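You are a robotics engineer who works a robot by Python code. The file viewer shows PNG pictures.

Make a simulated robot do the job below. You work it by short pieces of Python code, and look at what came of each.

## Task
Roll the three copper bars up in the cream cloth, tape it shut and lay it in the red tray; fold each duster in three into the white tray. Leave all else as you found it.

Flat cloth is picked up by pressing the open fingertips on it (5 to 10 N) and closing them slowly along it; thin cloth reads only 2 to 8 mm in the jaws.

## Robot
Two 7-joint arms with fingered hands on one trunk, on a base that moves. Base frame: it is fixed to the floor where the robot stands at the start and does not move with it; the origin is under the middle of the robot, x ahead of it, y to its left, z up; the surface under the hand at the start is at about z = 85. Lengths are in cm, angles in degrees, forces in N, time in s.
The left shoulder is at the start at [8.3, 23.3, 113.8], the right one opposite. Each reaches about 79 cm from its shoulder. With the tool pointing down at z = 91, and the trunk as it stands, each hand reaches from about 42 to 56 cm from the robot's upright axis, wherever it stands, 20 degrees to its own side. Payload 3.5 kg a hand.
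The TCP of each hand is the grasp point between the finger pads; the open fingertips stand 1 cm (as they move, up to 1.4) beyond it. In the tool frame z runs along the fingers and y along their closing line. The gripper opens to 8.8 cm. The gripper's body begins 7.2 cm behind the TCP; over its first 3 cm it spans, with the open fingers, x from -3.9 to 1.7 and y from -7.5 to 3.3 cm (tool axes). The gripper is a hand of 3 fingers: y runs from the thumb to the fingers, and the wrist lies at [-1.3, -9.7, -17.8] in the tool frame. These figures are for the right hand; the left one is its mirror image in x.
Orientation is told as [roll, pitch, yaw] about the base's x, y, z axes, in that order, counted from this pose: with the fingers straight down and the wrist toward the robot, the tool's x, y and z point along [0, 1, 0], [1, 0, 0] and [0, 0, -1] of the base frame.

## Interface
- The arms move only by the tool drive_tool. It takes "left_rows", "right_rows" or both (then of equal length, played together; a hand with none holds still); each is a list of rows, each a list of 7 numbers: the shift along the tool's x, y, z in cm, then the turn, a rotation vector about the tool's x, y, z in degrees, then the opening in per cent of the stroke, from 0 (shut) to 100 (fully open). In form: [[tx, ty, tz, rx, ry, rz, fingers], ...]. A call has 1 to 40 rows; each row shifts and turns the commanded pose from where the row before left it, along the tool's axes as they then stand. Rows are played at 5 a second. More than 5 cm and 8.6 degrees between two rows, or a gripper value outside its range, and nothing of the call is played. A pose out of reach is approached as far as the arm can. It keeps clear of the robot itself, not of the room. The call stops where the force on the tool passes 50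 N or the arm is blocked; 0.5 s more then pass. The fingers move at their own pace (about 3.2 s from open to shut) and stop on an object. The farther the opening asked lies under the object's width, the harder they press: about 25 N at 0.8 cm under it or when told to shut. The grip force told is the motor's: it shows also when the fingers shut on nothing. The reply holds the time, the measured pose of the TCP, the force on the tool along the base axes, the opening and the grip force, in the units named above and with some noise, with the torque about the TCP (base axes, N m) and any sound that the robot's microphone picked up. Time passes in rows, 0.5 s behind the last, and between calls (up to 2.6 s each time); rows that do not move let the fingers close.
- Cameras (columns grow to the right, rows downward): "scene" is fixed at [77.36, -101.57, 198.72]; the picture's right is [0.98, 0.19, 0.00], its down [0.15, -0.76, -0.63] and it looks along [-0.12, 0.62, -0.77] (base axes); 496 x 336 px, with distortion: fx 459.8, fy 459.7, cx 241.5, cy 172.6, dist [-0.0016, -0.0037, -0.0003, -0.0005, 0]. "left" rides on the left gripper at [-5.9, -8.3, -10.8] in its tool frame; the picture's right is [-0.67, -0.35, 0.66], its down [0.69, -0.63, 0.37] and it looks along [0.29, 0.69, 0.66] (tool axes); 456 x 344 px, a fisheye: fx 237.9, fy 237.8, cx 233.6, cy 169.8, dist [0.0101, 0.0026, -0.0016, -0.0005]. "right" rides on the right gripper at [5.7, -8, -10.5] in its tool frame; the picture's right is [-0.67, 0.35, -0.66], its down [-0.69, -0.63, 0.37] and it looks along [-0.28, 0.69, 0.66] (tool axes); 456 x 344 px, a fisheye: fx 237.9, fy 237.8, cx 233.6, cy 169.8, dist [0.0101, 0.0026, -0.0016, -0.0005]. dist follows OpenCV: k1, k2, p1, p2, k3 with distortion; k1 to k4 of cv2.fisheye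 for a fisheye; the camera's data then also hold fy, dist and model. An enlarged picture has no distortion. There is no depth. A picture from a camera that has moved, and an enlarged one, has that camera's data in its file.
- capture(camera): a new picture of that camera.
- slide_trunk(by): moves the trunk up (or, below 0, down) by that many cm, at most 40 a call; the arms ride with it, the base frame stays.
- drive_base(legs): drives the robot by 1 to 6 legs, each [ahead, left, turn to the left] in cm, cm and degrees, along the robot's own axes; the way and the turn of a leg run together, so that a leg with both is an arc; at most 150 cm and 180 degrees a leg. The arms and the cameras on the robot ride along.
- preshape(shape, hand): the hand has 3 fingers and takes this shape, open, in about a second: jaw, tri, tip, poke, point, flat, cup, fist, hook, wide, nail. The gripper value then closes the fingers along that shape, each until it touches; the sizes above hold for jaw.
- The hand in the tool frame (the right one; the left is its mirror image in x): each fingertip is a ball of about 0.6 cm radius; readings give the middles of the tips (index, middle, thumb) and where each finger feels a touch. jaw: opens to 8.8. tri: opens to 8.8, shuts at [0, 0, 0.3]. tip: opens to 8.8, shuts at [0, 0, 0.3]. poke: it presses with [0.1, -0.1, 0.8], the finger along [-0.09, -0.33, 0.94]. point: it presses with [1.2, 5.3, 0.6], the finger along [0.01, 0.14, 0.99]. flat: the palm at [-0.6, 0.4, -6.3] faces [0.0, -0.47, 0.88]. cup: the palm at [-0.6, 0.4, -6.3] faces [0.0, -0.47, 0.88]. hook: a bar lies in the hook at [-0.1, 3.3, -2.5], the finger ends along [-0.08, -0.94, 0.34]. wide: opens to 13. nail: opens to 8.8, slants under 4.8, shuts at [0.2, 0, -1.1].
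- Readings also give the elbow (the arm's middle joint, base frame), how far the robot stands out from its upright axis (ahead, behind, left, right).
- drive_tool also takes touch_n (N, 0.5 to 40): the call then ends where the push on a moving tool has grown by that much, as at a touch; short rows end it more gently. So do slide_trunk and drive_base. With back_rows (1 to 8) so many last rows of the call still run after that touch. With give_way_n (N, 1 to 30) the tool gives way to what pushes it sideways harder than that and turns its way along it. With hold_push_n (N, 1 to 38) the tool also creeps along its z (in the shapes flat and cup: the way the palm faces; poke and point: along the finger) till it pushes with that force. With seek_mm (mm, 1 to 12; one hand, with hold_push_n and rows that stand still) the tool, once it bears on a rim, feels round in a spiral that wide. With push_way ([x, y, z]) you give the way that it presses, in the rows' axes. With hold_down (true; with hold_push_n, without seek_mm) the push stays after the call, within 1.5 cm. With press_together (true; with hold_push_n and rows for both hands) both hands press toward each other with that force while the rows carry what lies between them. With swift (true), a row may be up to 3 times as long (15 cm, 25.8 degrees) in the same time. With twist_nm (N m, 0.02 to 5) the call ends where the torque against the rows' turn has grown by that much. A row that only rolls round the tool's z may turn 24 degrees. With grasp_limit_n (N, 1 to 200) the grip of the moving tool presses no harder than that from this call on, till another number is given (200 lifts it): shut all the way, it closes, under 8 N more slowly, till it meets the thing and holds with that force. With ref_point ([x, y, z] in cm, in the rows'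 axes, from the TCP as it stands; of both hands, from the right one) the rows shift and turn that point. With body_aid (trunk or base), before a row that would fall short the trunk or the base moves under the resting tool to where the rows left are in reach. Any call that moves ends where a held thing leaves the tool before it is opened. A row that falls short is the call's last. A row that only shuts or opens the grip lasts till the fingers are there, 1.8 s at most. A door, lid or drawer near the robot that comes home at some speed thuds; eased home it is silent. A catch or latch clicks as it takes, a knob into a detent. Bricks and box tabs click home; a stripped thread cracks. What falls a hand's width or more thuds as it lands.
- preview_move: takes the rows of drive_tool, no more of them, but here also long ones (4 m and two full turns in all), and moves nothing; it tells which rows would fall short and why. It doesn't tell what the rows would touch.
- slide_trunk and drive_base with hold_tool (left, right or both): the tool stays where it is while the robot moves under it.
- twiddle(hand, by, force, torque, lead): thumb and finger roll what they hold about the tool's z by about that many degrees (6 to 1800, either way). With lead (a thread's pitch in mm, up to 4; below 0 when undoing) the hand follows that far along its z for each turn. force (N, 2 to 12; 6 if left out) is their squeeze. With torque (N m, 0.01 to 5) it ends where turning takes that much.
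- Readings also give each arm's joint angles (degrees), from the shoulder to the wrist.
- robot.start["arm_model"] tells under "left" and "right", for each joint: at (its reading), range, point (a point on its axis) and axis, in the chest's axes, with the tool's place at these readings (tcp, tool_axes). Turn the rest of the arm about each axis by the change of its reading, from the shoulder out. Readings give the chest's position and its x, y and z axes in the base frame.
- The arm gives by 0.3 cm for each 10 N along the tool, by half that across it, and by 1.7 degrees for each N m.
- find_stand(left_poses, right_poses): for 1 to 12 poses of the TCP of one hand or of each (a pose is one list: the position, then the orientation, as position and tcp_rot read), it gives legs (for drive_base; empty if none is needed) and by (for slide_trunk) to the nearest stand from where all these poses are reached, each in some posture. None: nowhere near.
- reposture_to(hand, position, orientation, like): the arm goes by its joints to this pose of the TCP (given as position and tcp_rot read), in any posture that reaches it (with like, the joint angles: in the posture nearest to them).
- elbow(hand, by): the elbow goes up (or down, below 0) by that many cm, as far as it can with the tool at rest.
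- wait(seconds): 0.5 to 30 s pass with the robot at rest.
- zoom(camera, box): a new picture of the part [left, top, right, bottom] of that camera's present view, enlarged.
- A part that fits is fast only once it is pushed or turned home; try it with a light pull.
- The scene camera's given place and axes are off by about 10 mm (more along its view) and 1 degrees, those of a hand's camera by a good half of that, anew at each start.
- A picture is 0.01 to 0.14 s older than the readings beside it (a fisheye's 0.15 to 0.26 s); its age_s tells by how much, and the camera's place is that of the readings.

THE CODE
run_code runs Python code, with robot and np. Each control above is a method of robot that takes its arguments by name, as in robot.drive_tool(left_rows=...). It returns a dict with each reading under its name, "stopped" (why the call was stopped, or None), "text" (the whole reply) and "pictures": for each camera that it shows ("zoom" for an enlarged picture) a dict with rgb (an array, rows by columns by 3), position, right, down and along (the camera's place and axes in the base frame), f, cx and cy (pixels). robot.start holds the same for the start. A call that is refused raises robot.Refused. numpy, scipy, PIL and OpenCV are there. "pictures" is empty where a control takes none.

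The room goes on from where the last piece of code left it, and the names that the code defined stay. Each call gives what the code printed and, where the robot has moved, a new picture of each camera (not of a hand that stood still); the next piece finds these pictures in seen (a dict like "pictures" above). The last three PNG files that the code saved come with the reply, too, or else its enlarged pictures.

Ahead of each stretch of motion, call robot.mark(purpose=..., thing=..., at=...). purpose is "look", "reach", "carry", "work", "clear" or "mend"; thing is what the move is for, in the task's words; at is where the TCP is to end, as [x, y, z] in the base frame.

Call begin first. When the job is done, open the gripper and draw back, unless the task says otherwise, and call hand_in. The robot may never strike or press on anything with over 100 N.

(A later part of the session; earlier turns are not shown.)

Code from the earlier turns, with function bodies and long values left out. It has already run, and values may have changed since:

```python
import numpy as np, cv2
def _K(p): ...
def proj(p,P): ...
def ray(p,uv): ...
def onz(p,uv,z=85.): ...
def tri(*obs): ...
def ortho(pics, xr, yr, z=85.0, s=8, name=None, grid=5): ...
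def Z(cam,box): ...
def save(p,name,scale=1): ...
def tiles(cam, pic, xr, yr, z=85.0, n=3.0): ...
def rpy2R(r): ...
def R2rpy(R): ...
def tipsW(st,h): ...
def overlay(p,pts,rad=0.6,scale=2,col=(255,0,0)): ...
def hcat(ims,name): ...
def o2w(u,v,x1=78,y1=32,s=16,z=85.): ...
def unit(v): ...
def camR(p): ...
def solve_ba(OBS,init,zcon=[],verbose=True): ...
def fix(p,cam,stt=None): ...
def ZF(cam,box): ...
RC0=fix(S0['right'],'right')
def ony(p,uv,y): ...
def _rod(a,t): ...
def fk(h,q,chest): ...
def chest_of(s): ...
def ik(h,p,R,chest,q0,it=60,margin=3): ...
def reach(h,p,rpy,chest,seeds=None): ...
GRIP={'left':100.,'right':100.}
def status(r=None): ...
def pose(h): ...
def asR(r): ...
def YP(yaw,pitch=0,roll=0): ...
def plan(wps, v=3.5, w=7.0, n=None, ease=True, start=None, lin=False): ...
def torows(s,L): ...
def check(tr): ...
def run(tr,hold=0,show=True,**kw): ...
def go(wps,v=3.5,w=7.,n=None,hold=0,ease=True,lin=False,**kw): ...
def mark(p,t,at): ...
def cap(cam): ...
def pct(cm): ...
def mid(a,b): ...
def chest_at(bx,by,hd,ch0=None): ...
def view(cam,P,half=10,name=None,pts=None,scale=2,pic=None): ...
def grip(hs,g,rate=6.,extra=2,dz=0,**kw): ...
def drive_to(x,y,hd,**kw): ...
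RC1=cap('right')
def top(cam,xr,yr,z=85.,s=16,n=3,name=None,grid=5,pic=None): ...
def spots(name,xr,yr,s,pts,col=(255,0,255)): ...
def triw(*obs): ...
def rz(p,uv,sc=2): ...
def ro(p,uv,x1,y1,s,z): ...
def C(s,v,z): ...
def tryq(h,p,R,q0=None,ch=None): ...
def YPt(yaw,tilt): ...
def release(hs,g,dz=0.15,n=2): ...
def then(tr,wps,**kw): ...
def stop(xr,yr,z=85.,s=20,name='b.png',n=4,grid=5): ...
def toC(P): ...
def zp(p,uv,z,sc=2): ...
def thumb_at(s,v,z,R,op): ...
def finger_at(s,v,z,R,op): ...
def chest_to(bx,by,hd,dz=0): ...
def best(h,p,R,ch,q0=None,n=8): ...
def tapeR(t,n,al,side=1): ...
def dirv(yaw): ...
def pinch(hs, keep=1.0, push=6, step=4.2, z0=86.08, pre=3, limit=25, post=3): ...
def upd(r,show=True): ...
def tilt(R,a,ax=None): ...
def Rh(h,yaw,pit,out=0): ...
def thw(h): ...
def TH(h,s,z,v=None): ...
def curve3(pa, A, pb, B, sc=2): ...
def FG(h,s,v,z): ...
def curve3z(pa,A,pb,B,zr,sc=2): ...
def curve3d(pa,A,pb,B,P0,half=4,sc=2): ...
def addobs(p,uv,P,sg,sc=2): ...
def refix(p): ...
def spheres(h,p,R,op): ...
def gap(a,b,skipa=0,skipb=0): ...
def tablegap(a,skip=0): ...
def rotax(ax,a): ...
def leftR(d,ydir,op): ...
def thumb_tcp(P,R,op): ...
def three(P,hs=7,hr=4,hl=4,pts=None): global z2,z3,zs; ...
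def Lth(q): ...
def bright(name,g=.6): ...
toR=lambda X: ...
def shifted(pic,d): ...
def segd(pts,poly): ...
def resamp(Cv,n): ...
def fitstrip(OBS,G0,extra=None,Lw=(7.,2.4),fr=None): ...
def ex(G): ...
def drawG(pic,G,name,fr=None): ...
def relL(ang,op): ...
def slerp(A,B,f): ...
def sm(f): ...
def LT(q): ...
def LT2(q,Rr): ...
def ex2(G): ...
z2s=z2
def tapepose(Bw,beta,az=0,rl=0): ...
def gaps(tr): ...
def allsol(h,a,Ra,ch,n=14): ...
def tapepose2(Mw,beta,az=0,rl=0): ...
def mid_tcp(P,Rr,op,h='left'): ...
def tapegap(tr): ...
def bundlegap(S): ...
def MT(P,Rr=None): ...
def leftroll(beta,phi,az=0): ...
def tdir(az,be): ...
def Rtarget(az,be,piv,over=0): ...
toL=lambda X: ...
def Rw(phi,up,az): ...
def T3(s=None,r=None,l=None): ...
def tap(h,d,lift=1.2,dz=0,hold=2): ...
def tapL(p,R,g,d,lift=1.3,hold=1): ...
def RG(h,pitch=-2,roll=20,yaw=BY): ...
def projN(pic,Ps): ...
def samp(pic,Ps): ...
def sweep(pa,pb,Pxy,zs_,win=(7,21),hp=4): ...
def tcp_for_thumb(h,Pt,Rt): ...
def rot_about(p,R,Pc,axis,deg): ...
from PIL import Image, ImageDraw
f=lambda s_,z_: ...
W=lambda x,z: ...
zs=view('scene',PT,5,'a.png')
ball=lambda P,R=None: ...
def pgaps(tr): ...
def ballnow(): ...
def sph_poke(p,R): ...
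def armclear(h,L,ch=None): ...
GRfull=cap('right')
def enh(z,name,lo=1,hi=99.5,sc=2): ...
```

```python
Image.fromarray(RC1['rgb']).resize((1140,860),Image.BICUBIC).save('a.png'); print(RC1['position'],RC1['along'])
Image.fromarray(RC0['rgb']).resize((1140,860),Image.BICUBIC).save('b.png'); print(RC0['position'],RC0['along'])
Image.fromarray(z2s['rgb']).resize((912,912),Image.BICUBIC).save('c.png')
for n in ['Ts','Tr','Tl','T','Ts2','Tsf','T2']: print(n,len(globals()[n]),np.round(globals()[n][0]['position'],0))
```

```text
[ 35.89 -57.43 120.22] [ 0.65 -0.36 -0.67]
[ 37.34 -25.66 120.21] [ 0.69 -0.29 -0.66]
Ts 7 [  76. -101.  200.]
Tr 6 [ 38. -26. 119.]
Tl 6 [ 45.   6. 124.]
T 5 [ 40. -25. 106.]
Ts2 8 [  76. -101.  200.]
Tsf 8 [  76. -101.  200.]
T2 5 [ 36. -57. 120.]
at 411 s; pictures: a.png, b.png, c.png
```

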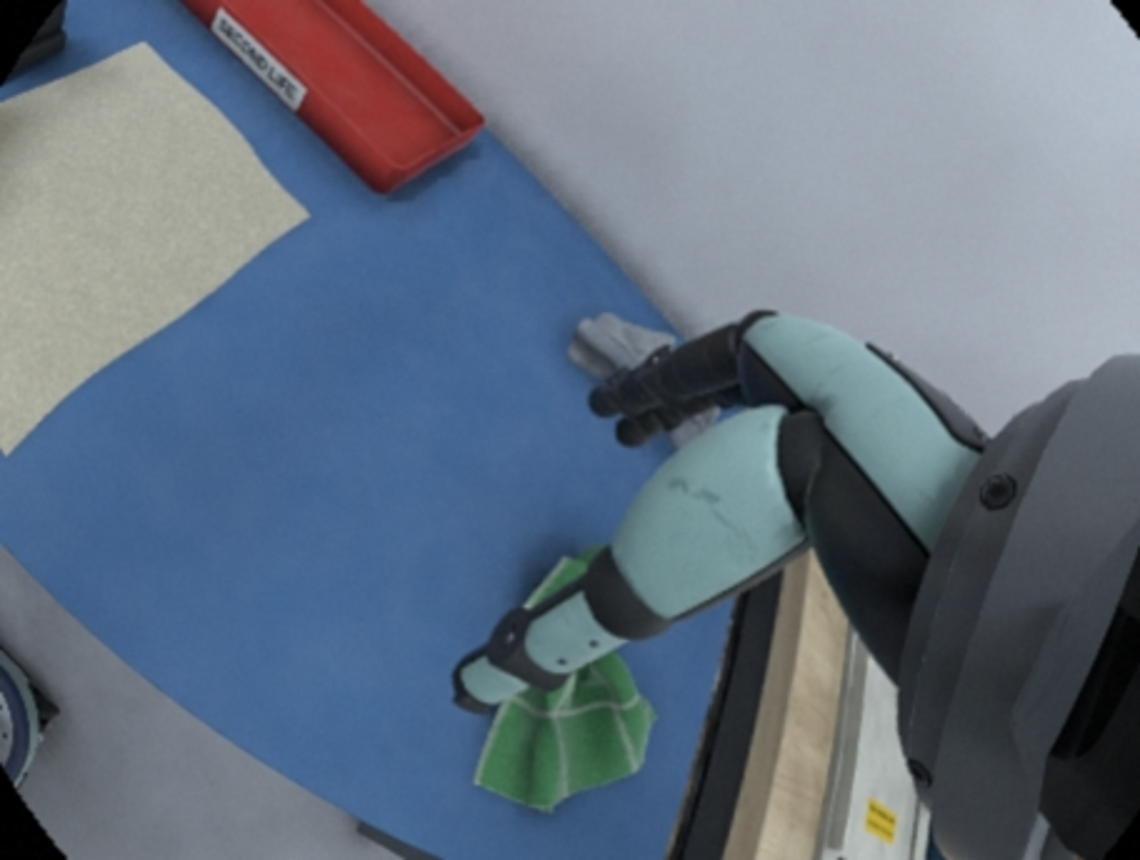

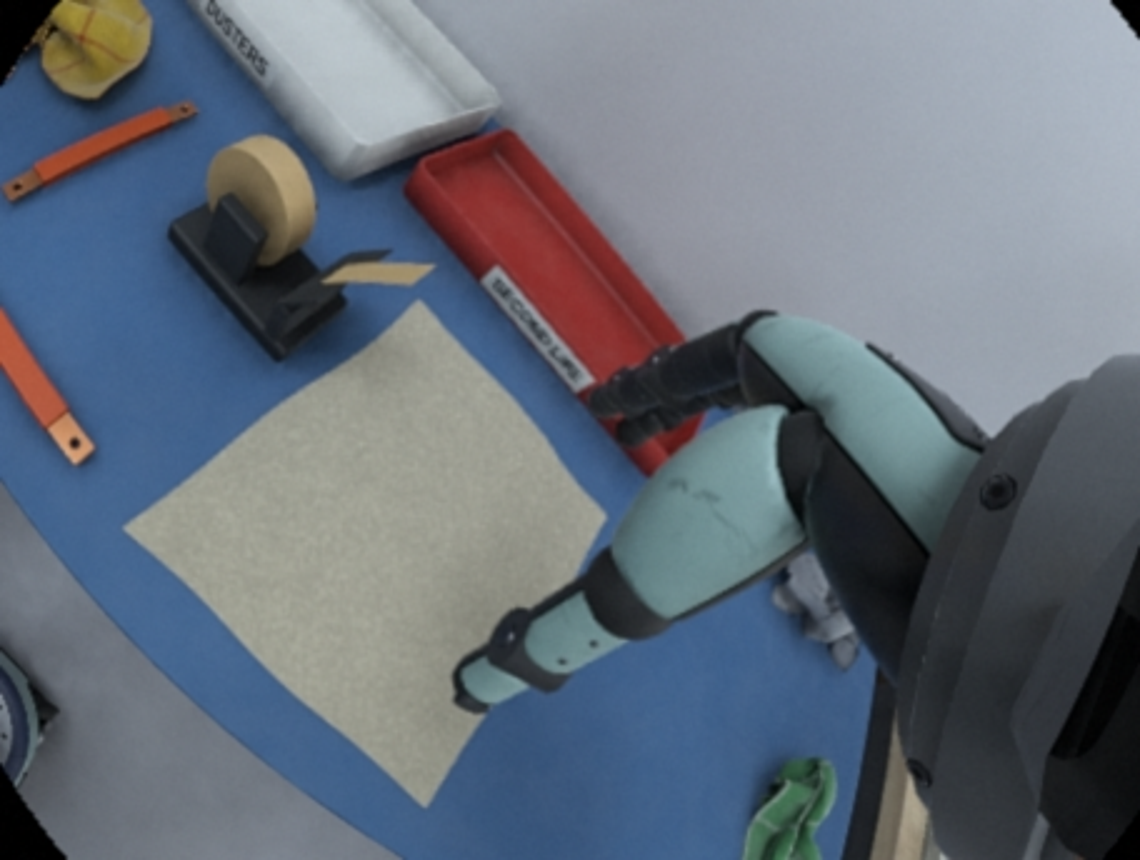

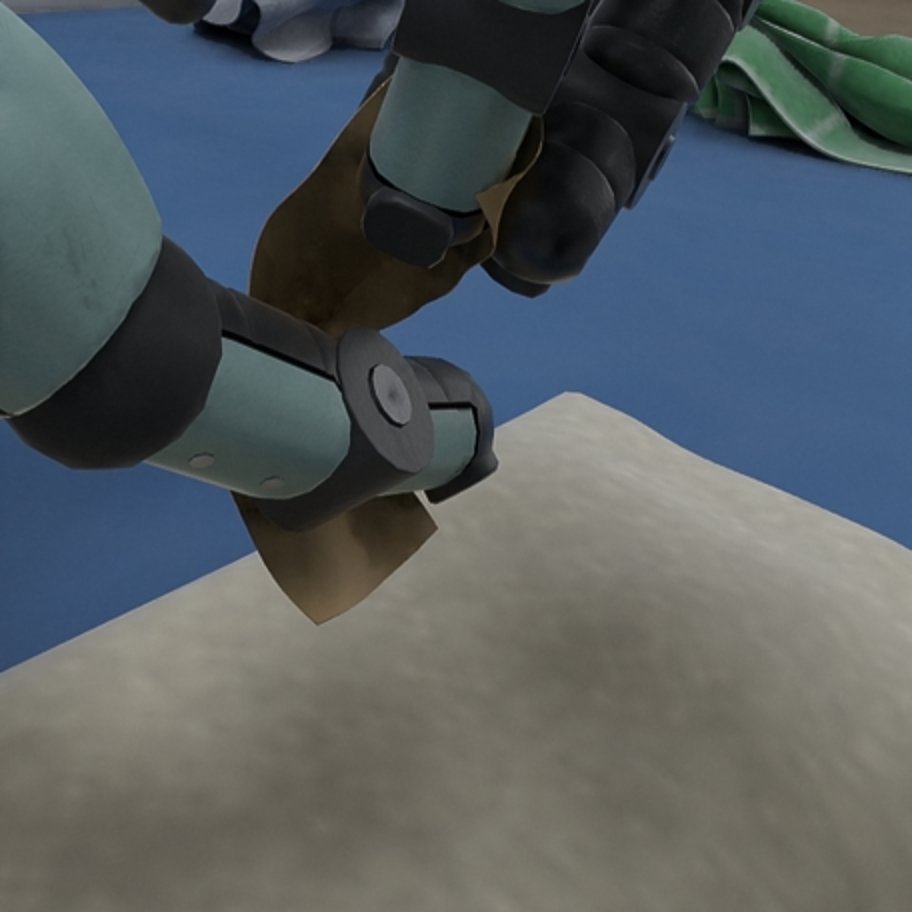

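```python
z2=view('left',[80,-75,86],6,'c.png'); z3=view('right',[80,-76,86],6,'b.png')
top('left',(70,96),(-92,-62),85.3,28,name='a.png')
```

```text
at 411 s; pictures: c.png, b.png, a.png
```

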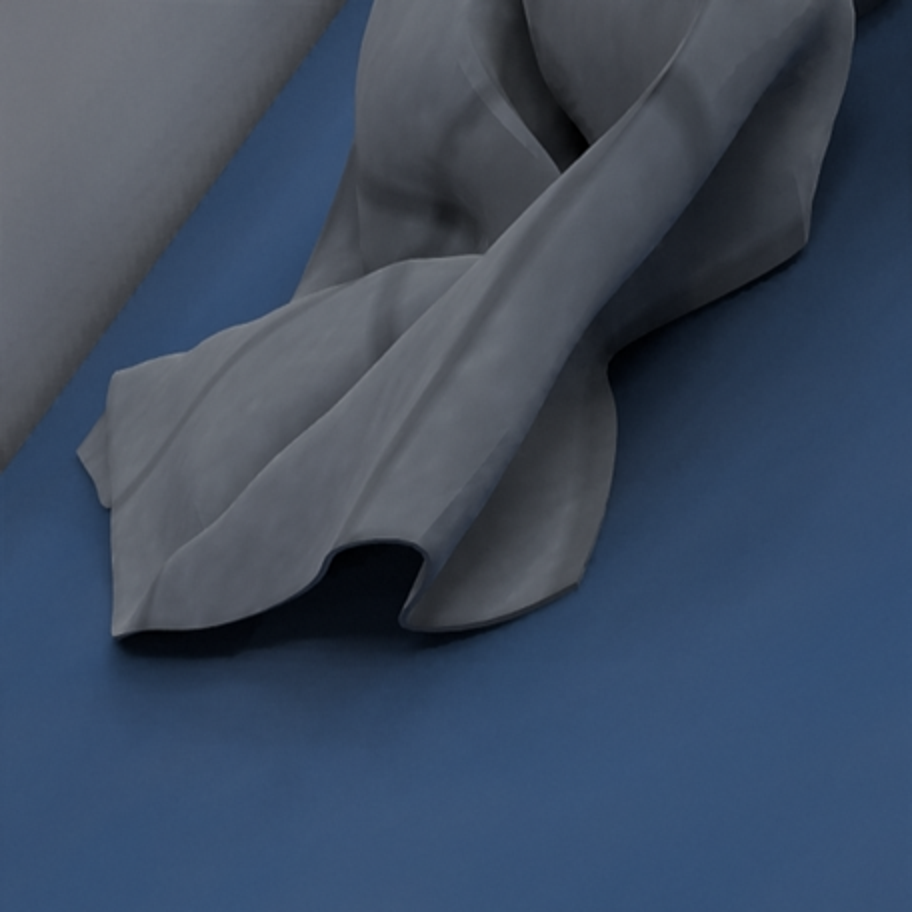

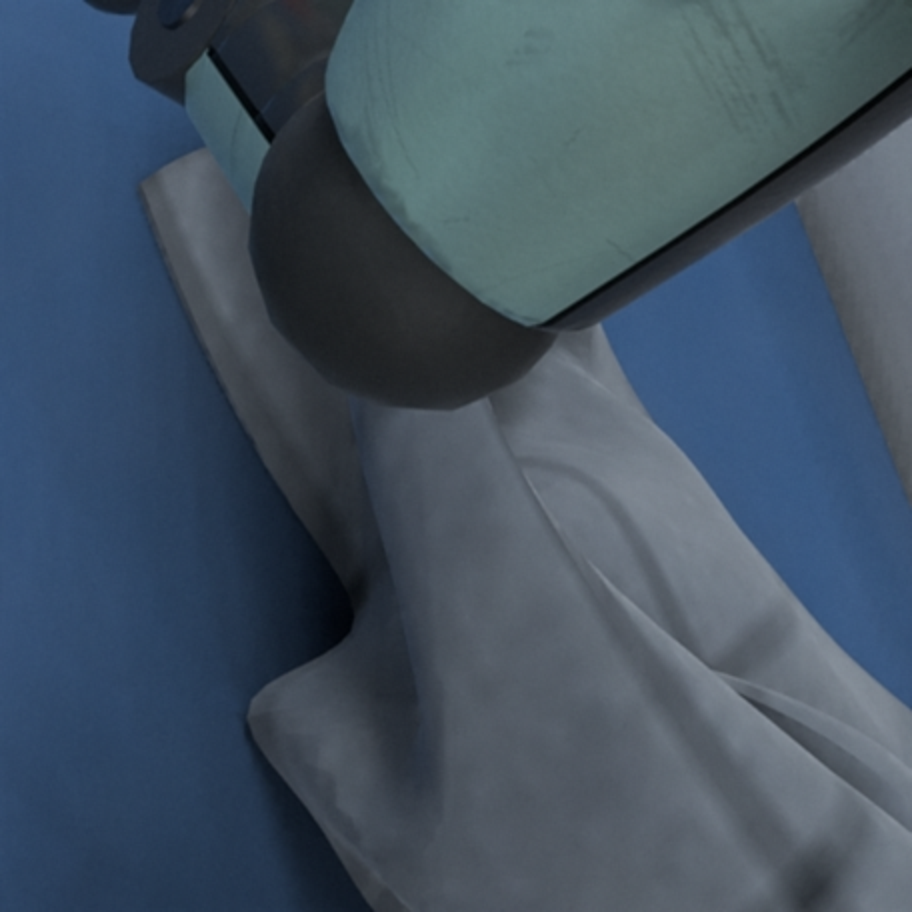

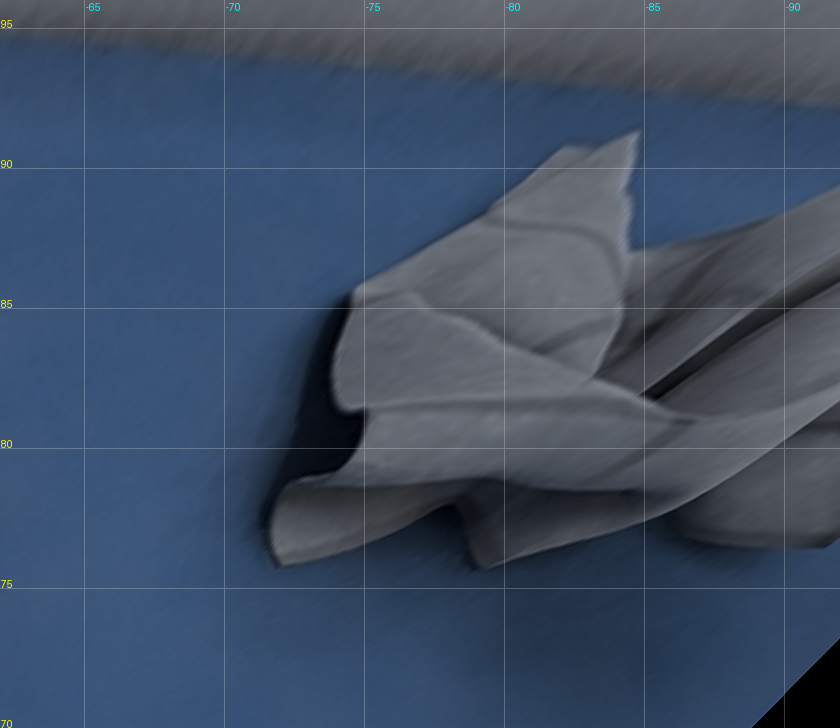

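```python
print(T3(r=(139,187),l=(583,577)))
GQ=np.array([79.4,-73.8,86.1]); RQ=YP(-4,-3,0)
mark('reach','grey duster',GQ)
r=robot.preshape(shape='jaw',hand='right'); upd(r,False); GRIP['right']=100
p,R=pose('right')
tr=plan({'right':[(GQ+[-3,0,7],slerp(R,RQ,.75),pct(6.5)),(GQ+[0,0,4],RQ,pct(5.4))]},v=[2.5,1.5],w=7)
t=check(tr); print(armclear('right',tr['right']+[(GQ,RQ,0)]))
if 'every row' in t:
    run(tr); z3=view('right',[80,-76,86],9,'b.png'); z2=view('left',[80,-75,87],7,'c.png')
```

```text
(array([ 75.87, -72.41,  85.06]), array([0., 0.]))
preview(12 rows): every row is in reach
right fingertips at the last pose, as now bent (base frame): [[83.9, -73.8, 90.0], [83.7, -75.0, 89.9], [74.6, -73.5, 89.6]]
(array([ 6.9, 22.5]), np.float64(0.02))
t 415.1 stopped: None | base [11.33, -44.45, -4.3]
  l [66.06, -31.84, 101.84] [-0.4, -8.2, -19.8] F [1.6, 0.0, -2.7] open 4.98 grip 0.0 q [60, 54, -26, 119, 85, -108, 77]
  r [79.43, -73.77, 90.06] [0.0, -3.2, -3.7] F [-2.6, 0.0, -2.3] open 5.4 grip 0.0 q [61, 32, -17, 69, 54, -88, 45]
  > right joints allow a turn about the tool's z of: [80.0, -60.0]
at 415 s; pictures: scene, right, b.png, c.png
```

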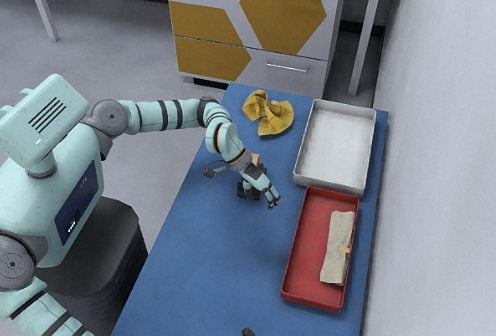

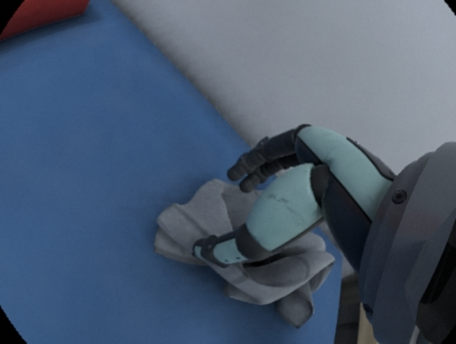

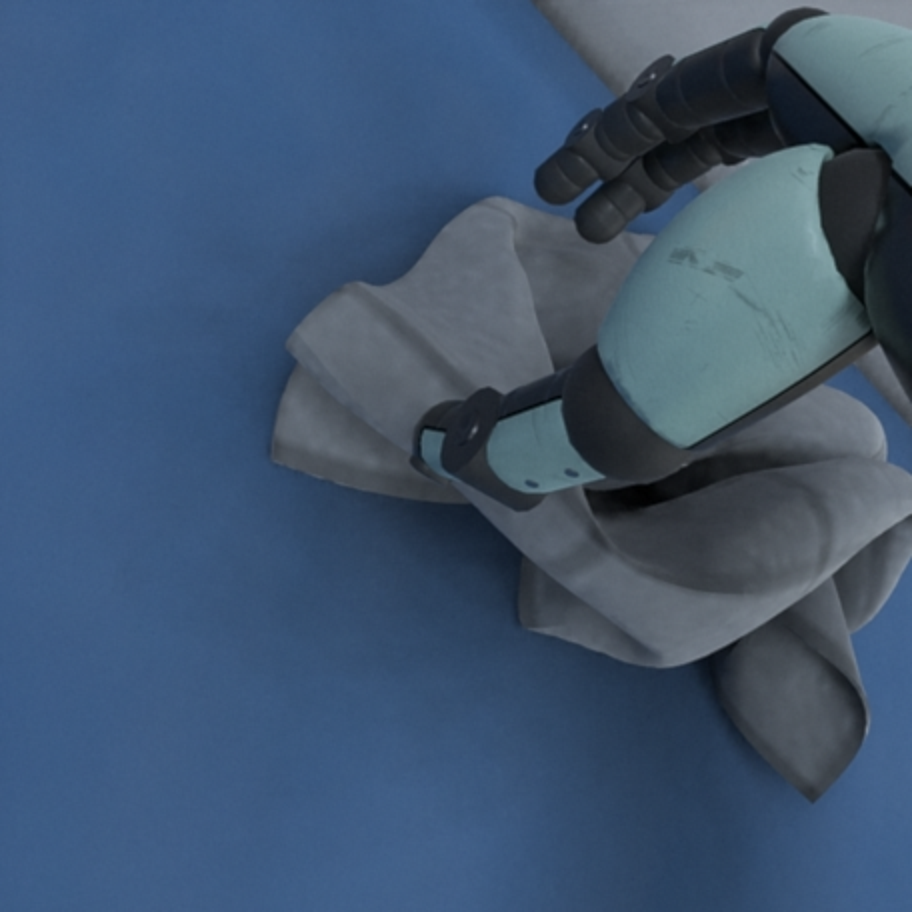

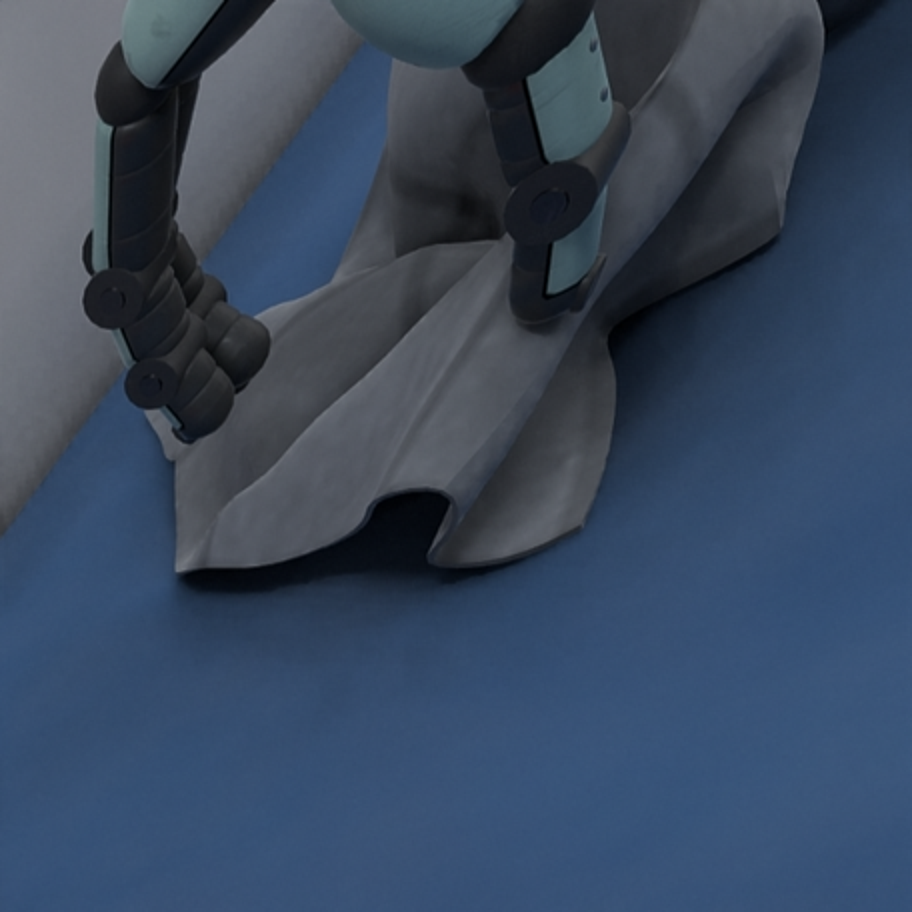

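```python
GQ=np.array([79.6,-73.9,86.25])
go({'right':[(GQ+[0,0,.5],RQ,pct(4.6)),(GQ,RQ,pct(4.6))]},v=[1.2,.4],show=False)
pinch('right',keep=0,push=4,step=6,z0=None,pre=1,limit=12,post=2)
p,R=pose('right'); mark('carry','grey duster',[66,-62,120])
r=go({'right':[(p+[0,0,2],R,0),(p+[-2,1,9],R,0)]},v=[.8,2])
z3=view('right',pose('right')[0]-[0,0,3],8,'b.png'); z2=view('left',pose('right')[0]-[0,0,4],10,'c.png')
```

```text
t 422.3 stopped: None | base [11.33, -44.45, -4.3]
  l [65.99, -31.8, 101.84] [-0.4, -8.2, -19.8] F [1.5, 0.1, -2.3] open 4.98 grip 0.1 q [60, 54, -26, 119, 85, -107, 77]
  r [79.54, -73.98, 86.17] [0.0, -3.0, -4.2] F [-4.9, -1.3, 3.6] open 0.83 grip 12.0 q [59, 30, -18, 66, 51, -81, 43]
  > right joints allow a turn about the tool's z of: [70.0, -50.0]
t 424.5 stopped: None | base [11.33, -44.45, -4.3]
  l [66.04, -31.85, 101.81] [-0.4, -8.2, -19.8] F [1.1, -0.1, -1.6] open 4.98 grip 0.1 q [60, 54, -26, 119, 85, -108, 77]
  r [77.6, -73.01, 94.96] [-0.1, -3.0, -4.3] F [-1.9, 0.0, -1.0] open 0.56 grip 12.0 q [63, 33, -14, 77, 60, -100, 53]
  > right joints allow a turn about the tool's z of: [90.0, -70.0]
at 425 s; pictures: scene, right, b.png, c.png
```

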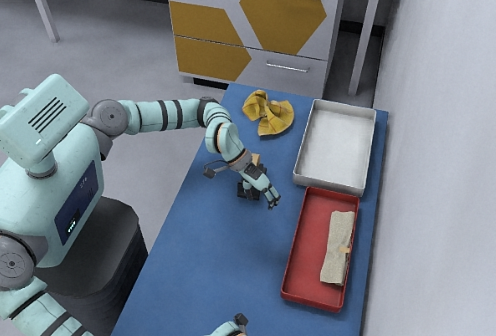

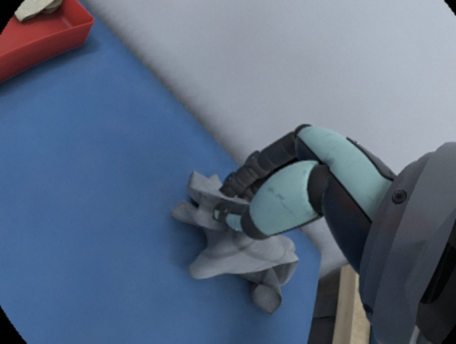

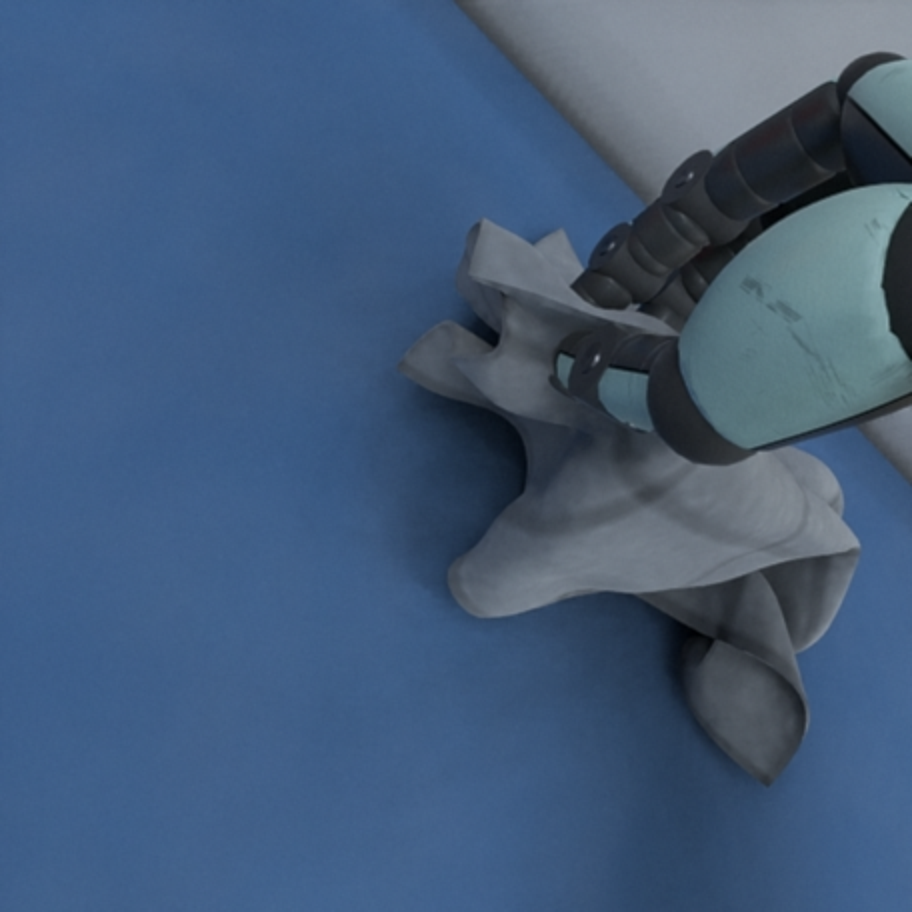

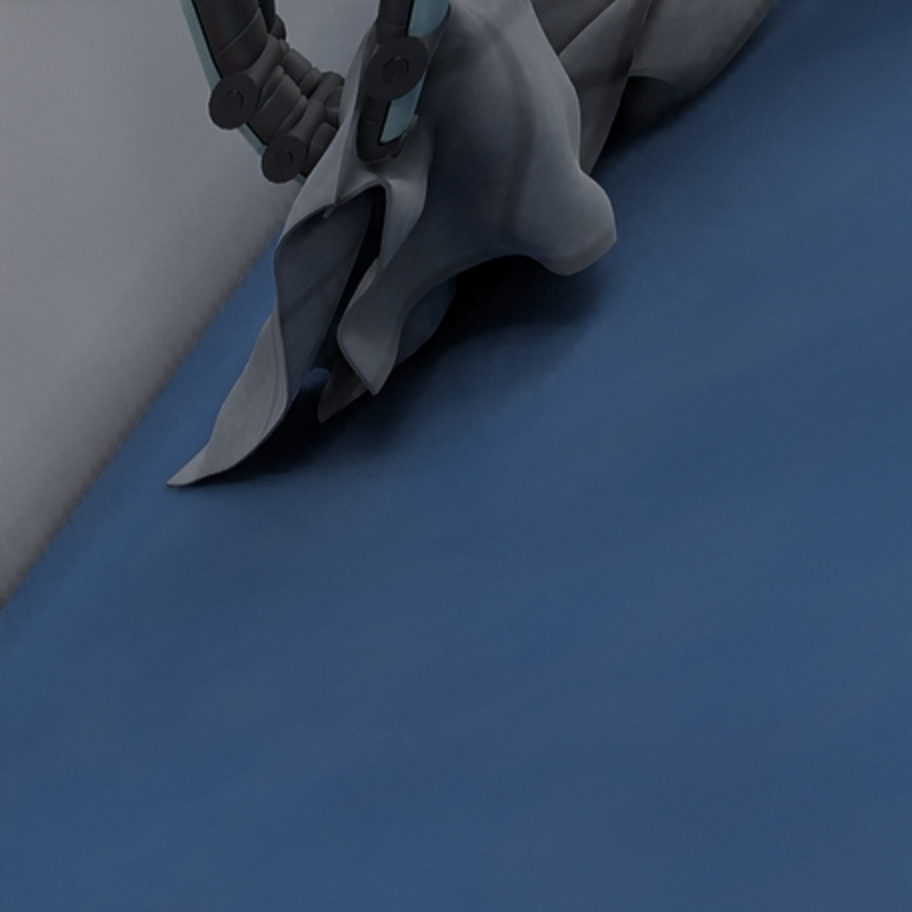

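```python
p,R=pose('right'); pl,Rl=pose('left')
RH=YP(-4,-22,5); PH=np.array([65,-55,122.]); RA=YP(-4,-8,-55); PA=np.array([64,-38,100.])
tr=plan({'right':[(p+[-4,4,14],slerp(R,RH,.5),0),(PH,RH,0)],'left':[((pl+PA)/2,slerp(Rl,RA,.5),pct(5)),(PA,RA,pct(5))]},v=3,w=7)
t=check(tr); g_=np.round(gaps(tr),1); print(g_.min(0),armclear('left',tr['left']),armclear('right',tr['right']))
if 'every row' in t and g_[:,0].min()>2:
    run(tr,hold=3); three(np.array([65,-55,106.]),24,18,18)
```

```text
preview(14 rows): every row is in reach
left fingertips at the last pose, as now bent (base frame): [[67.0, -38.8, 100.6], [67.2, -38.0, 99.5], [60.8, -37.9, 99.4]]
right fingertips at the last pose, as now bent (base frame): [[65.8, -54.6, 122.1], [65.7, -56.0, 122.1], [64.7, -55.0, 121.8]]
[22.1 13.8 10.2] (array([1. , 7.1]), np.float64(0.01)) (array([ 9.5, 28.5]), np.float64(0.02))
t 428.4 stopped: None | base [11.33, -44.45, -4.3]
  l [64.03, -37.94, 100.0] [-55.0, -7.6, -4.2] F [-0.2, -1.0, -4.6] open 4.98 grip 0.0 q [35, 37, -8, 121, 75, -72, 80]
  r [65.11, -55.01, 122.06] [5.2, -21.7, -3.9] F [-2.3, -1.1, -2.7] open 0.55 grip 11.7 q [94, 37, -28, 107, 95, -141, 113]
  > left joints allow a turn about the tool's z of: [130.0, -70.0]
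  > right joints allow a turn about the tool's z of: [80.0, -130.0]
at 429 s; pictures: scene, right, left, a.png, b.png, c.png
```

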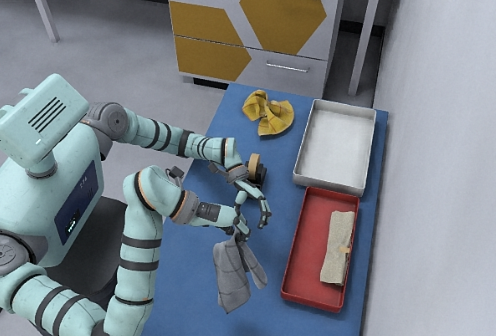

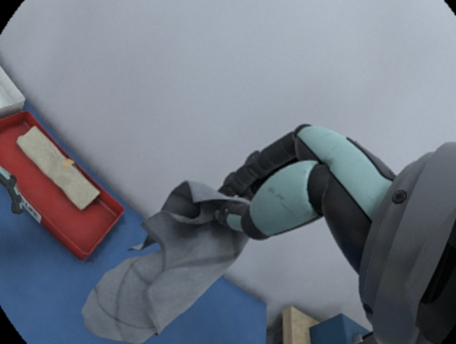

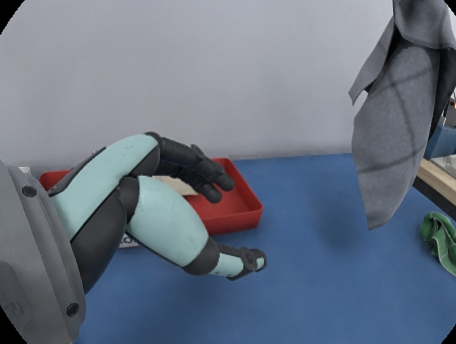

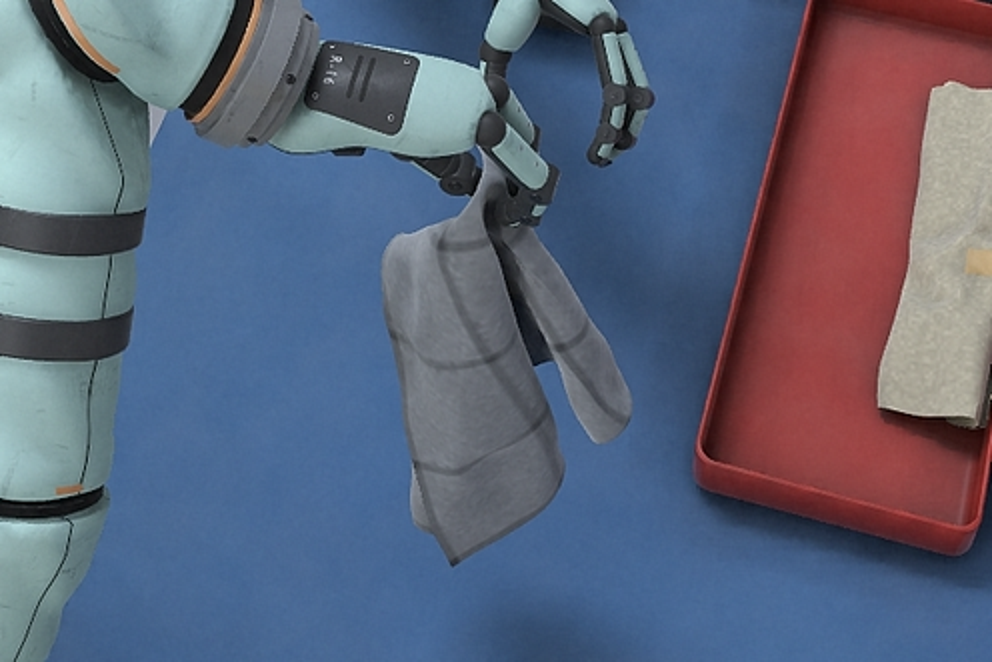

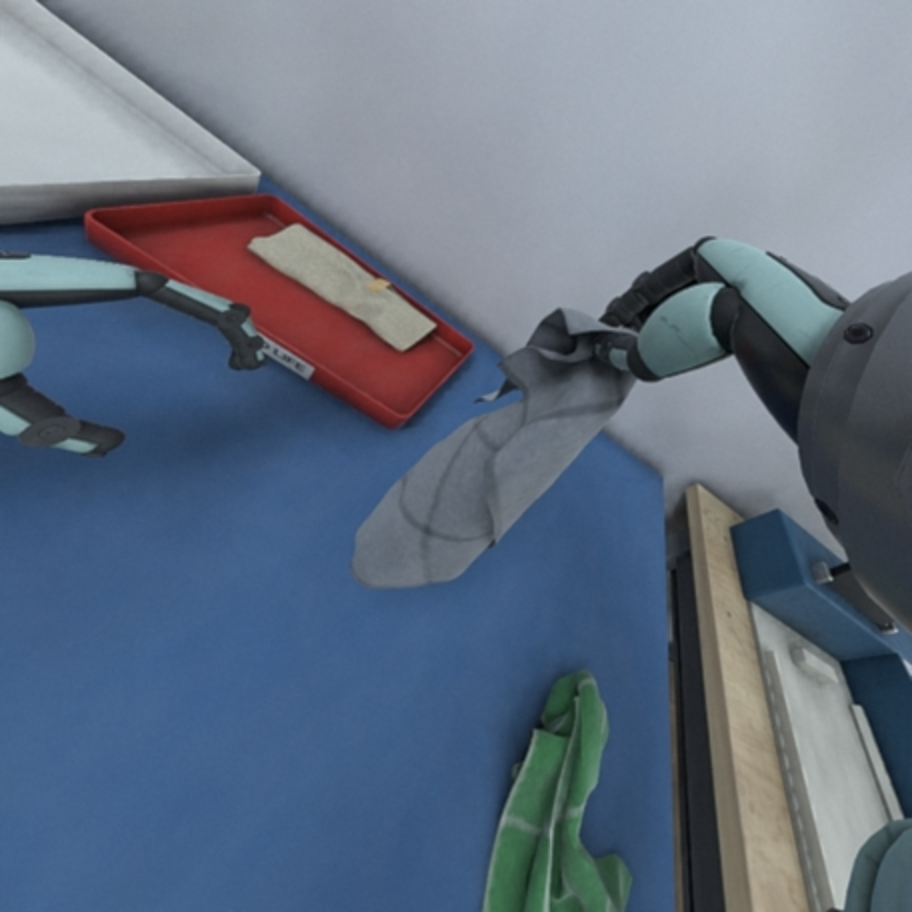

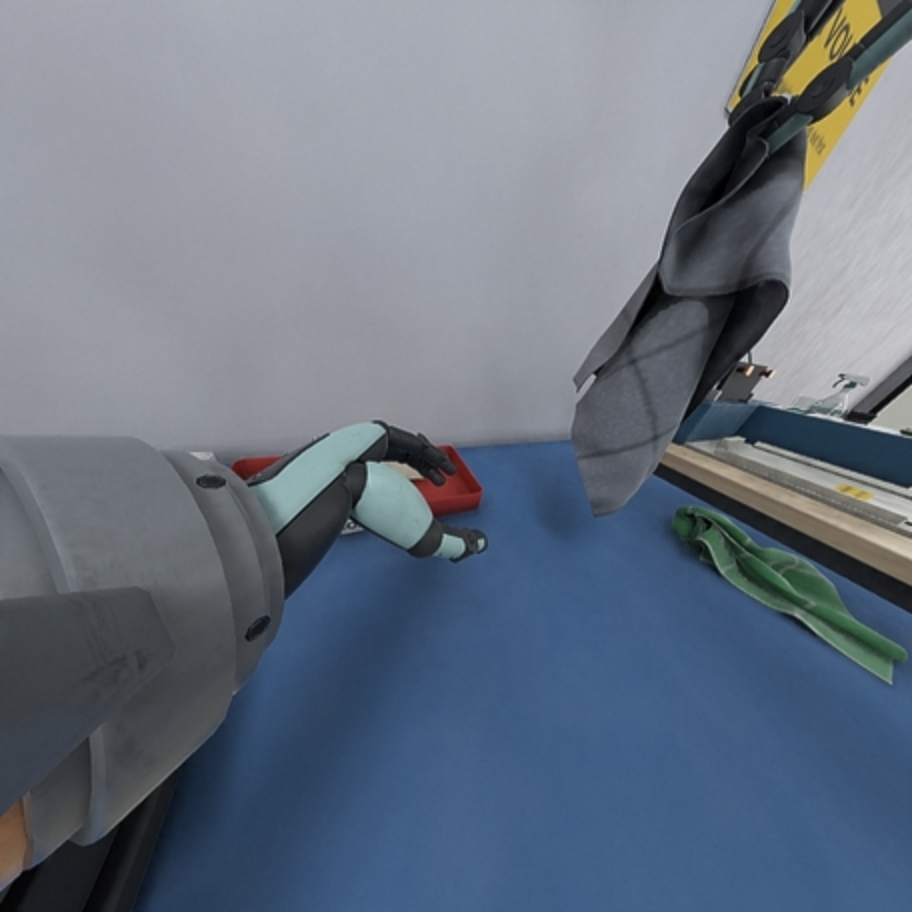

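```python
three(np.array([64,-55,104.]),16,11,11)
for z_,n_ in ((zs,'a.png'),(z3,'b.png'),(z2,'c.png')): enh(z_,n_,1,99)
```

```text
at 432 s; pictures: a.png, b.png, c.png
```

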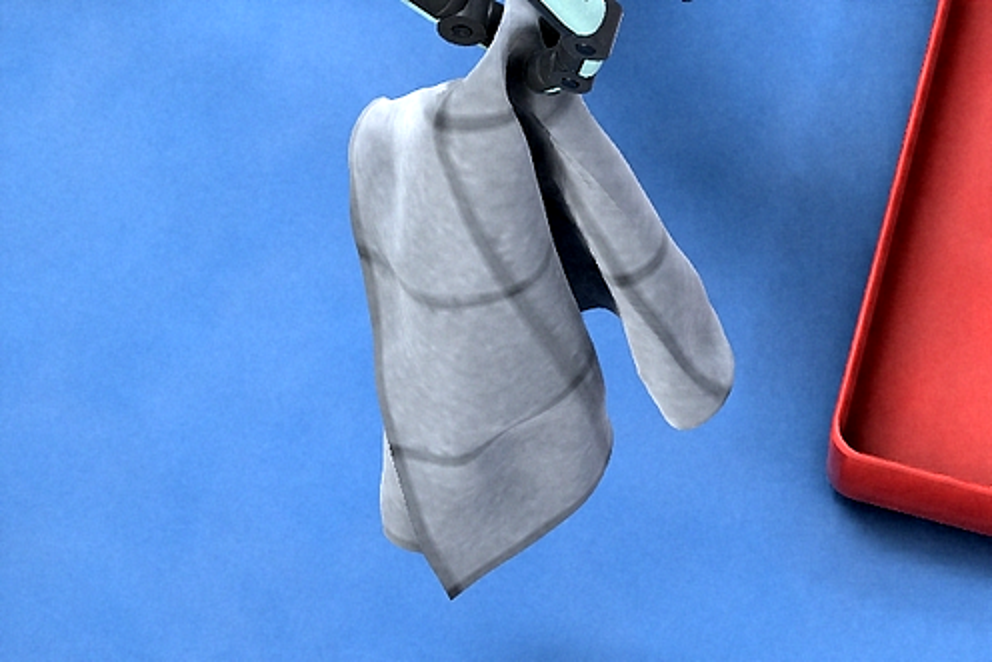

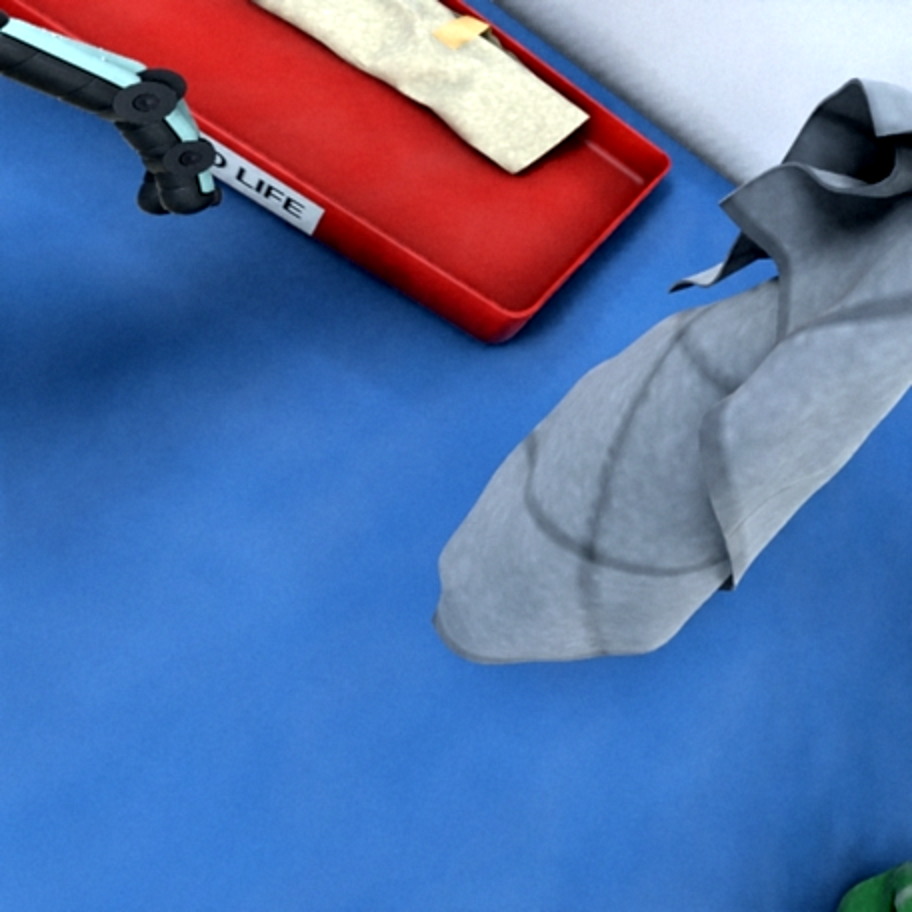

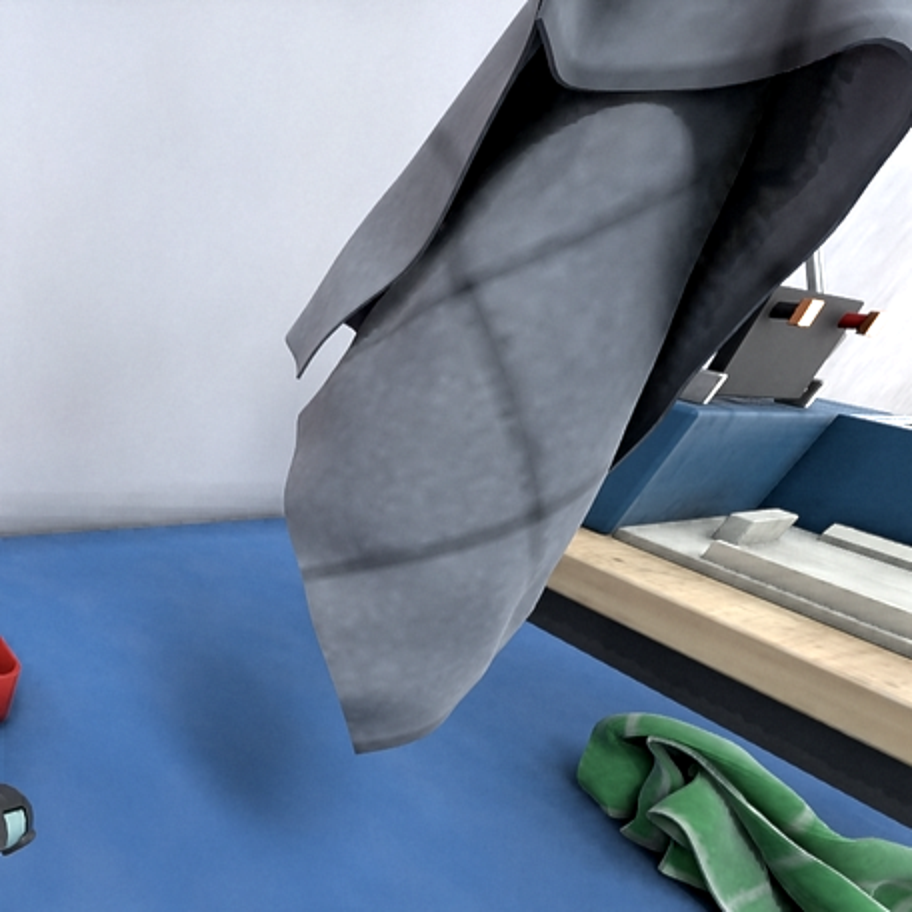

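```python
for k in [dict(r=(670,292),l=(299,377)),dict(s=(453,599),r=(735,588)),dict(r=(435,622),l=(356,752)),dict(r=(440,570),l=(356,752)),dict(r=(720,203),l=(545,25)),dict(r=(470,660),l=(430,735))]:
    X,e=T3(**k); print(k,np.round(X,2),np.round(e,2))
```

```text
{'r': (670, 292), 'l': (299, 377)} [ 68.56 -53.17 106.74] [0.03 0.03]
{'s': (453, 599), 'r': (735, 588)} [ 63.88 -62.51 100.2 ] [0.28 0.28]
{'r': (435, 622), 'l': (356, 752)} [ 61.26 -54.09  95.3 ] [0.03 0.03]
{'r': (440, 570), 'l': (356, 752)} [ 61.63 -53.18  96.04] [0.63 0.63]
{'r': (720, 203), 'l': (545, 25)} [ 65.25 -51.59 115.71] [0.07 0.07]
{'r': (470, 660), 'l': (430, 735)} [ 60.26 -55.59  96.75] [0.05 0.05]
at 432 s; pictures: none, as the robot has not moved
```

```python
three(np.array([68.5,-54,108.]),6,5,5)
for z_,n_ in ((zs,'a.png'),(z3,'b.png'),(z2,'c.png')): enh(z_,n_,1,99)
print((proj(zs,[68.56,-53.17,106.74])+.5)*2)
```

```text
[524.66 325.09]
at 432 s; pictures: a.png, b.png, c.png
```

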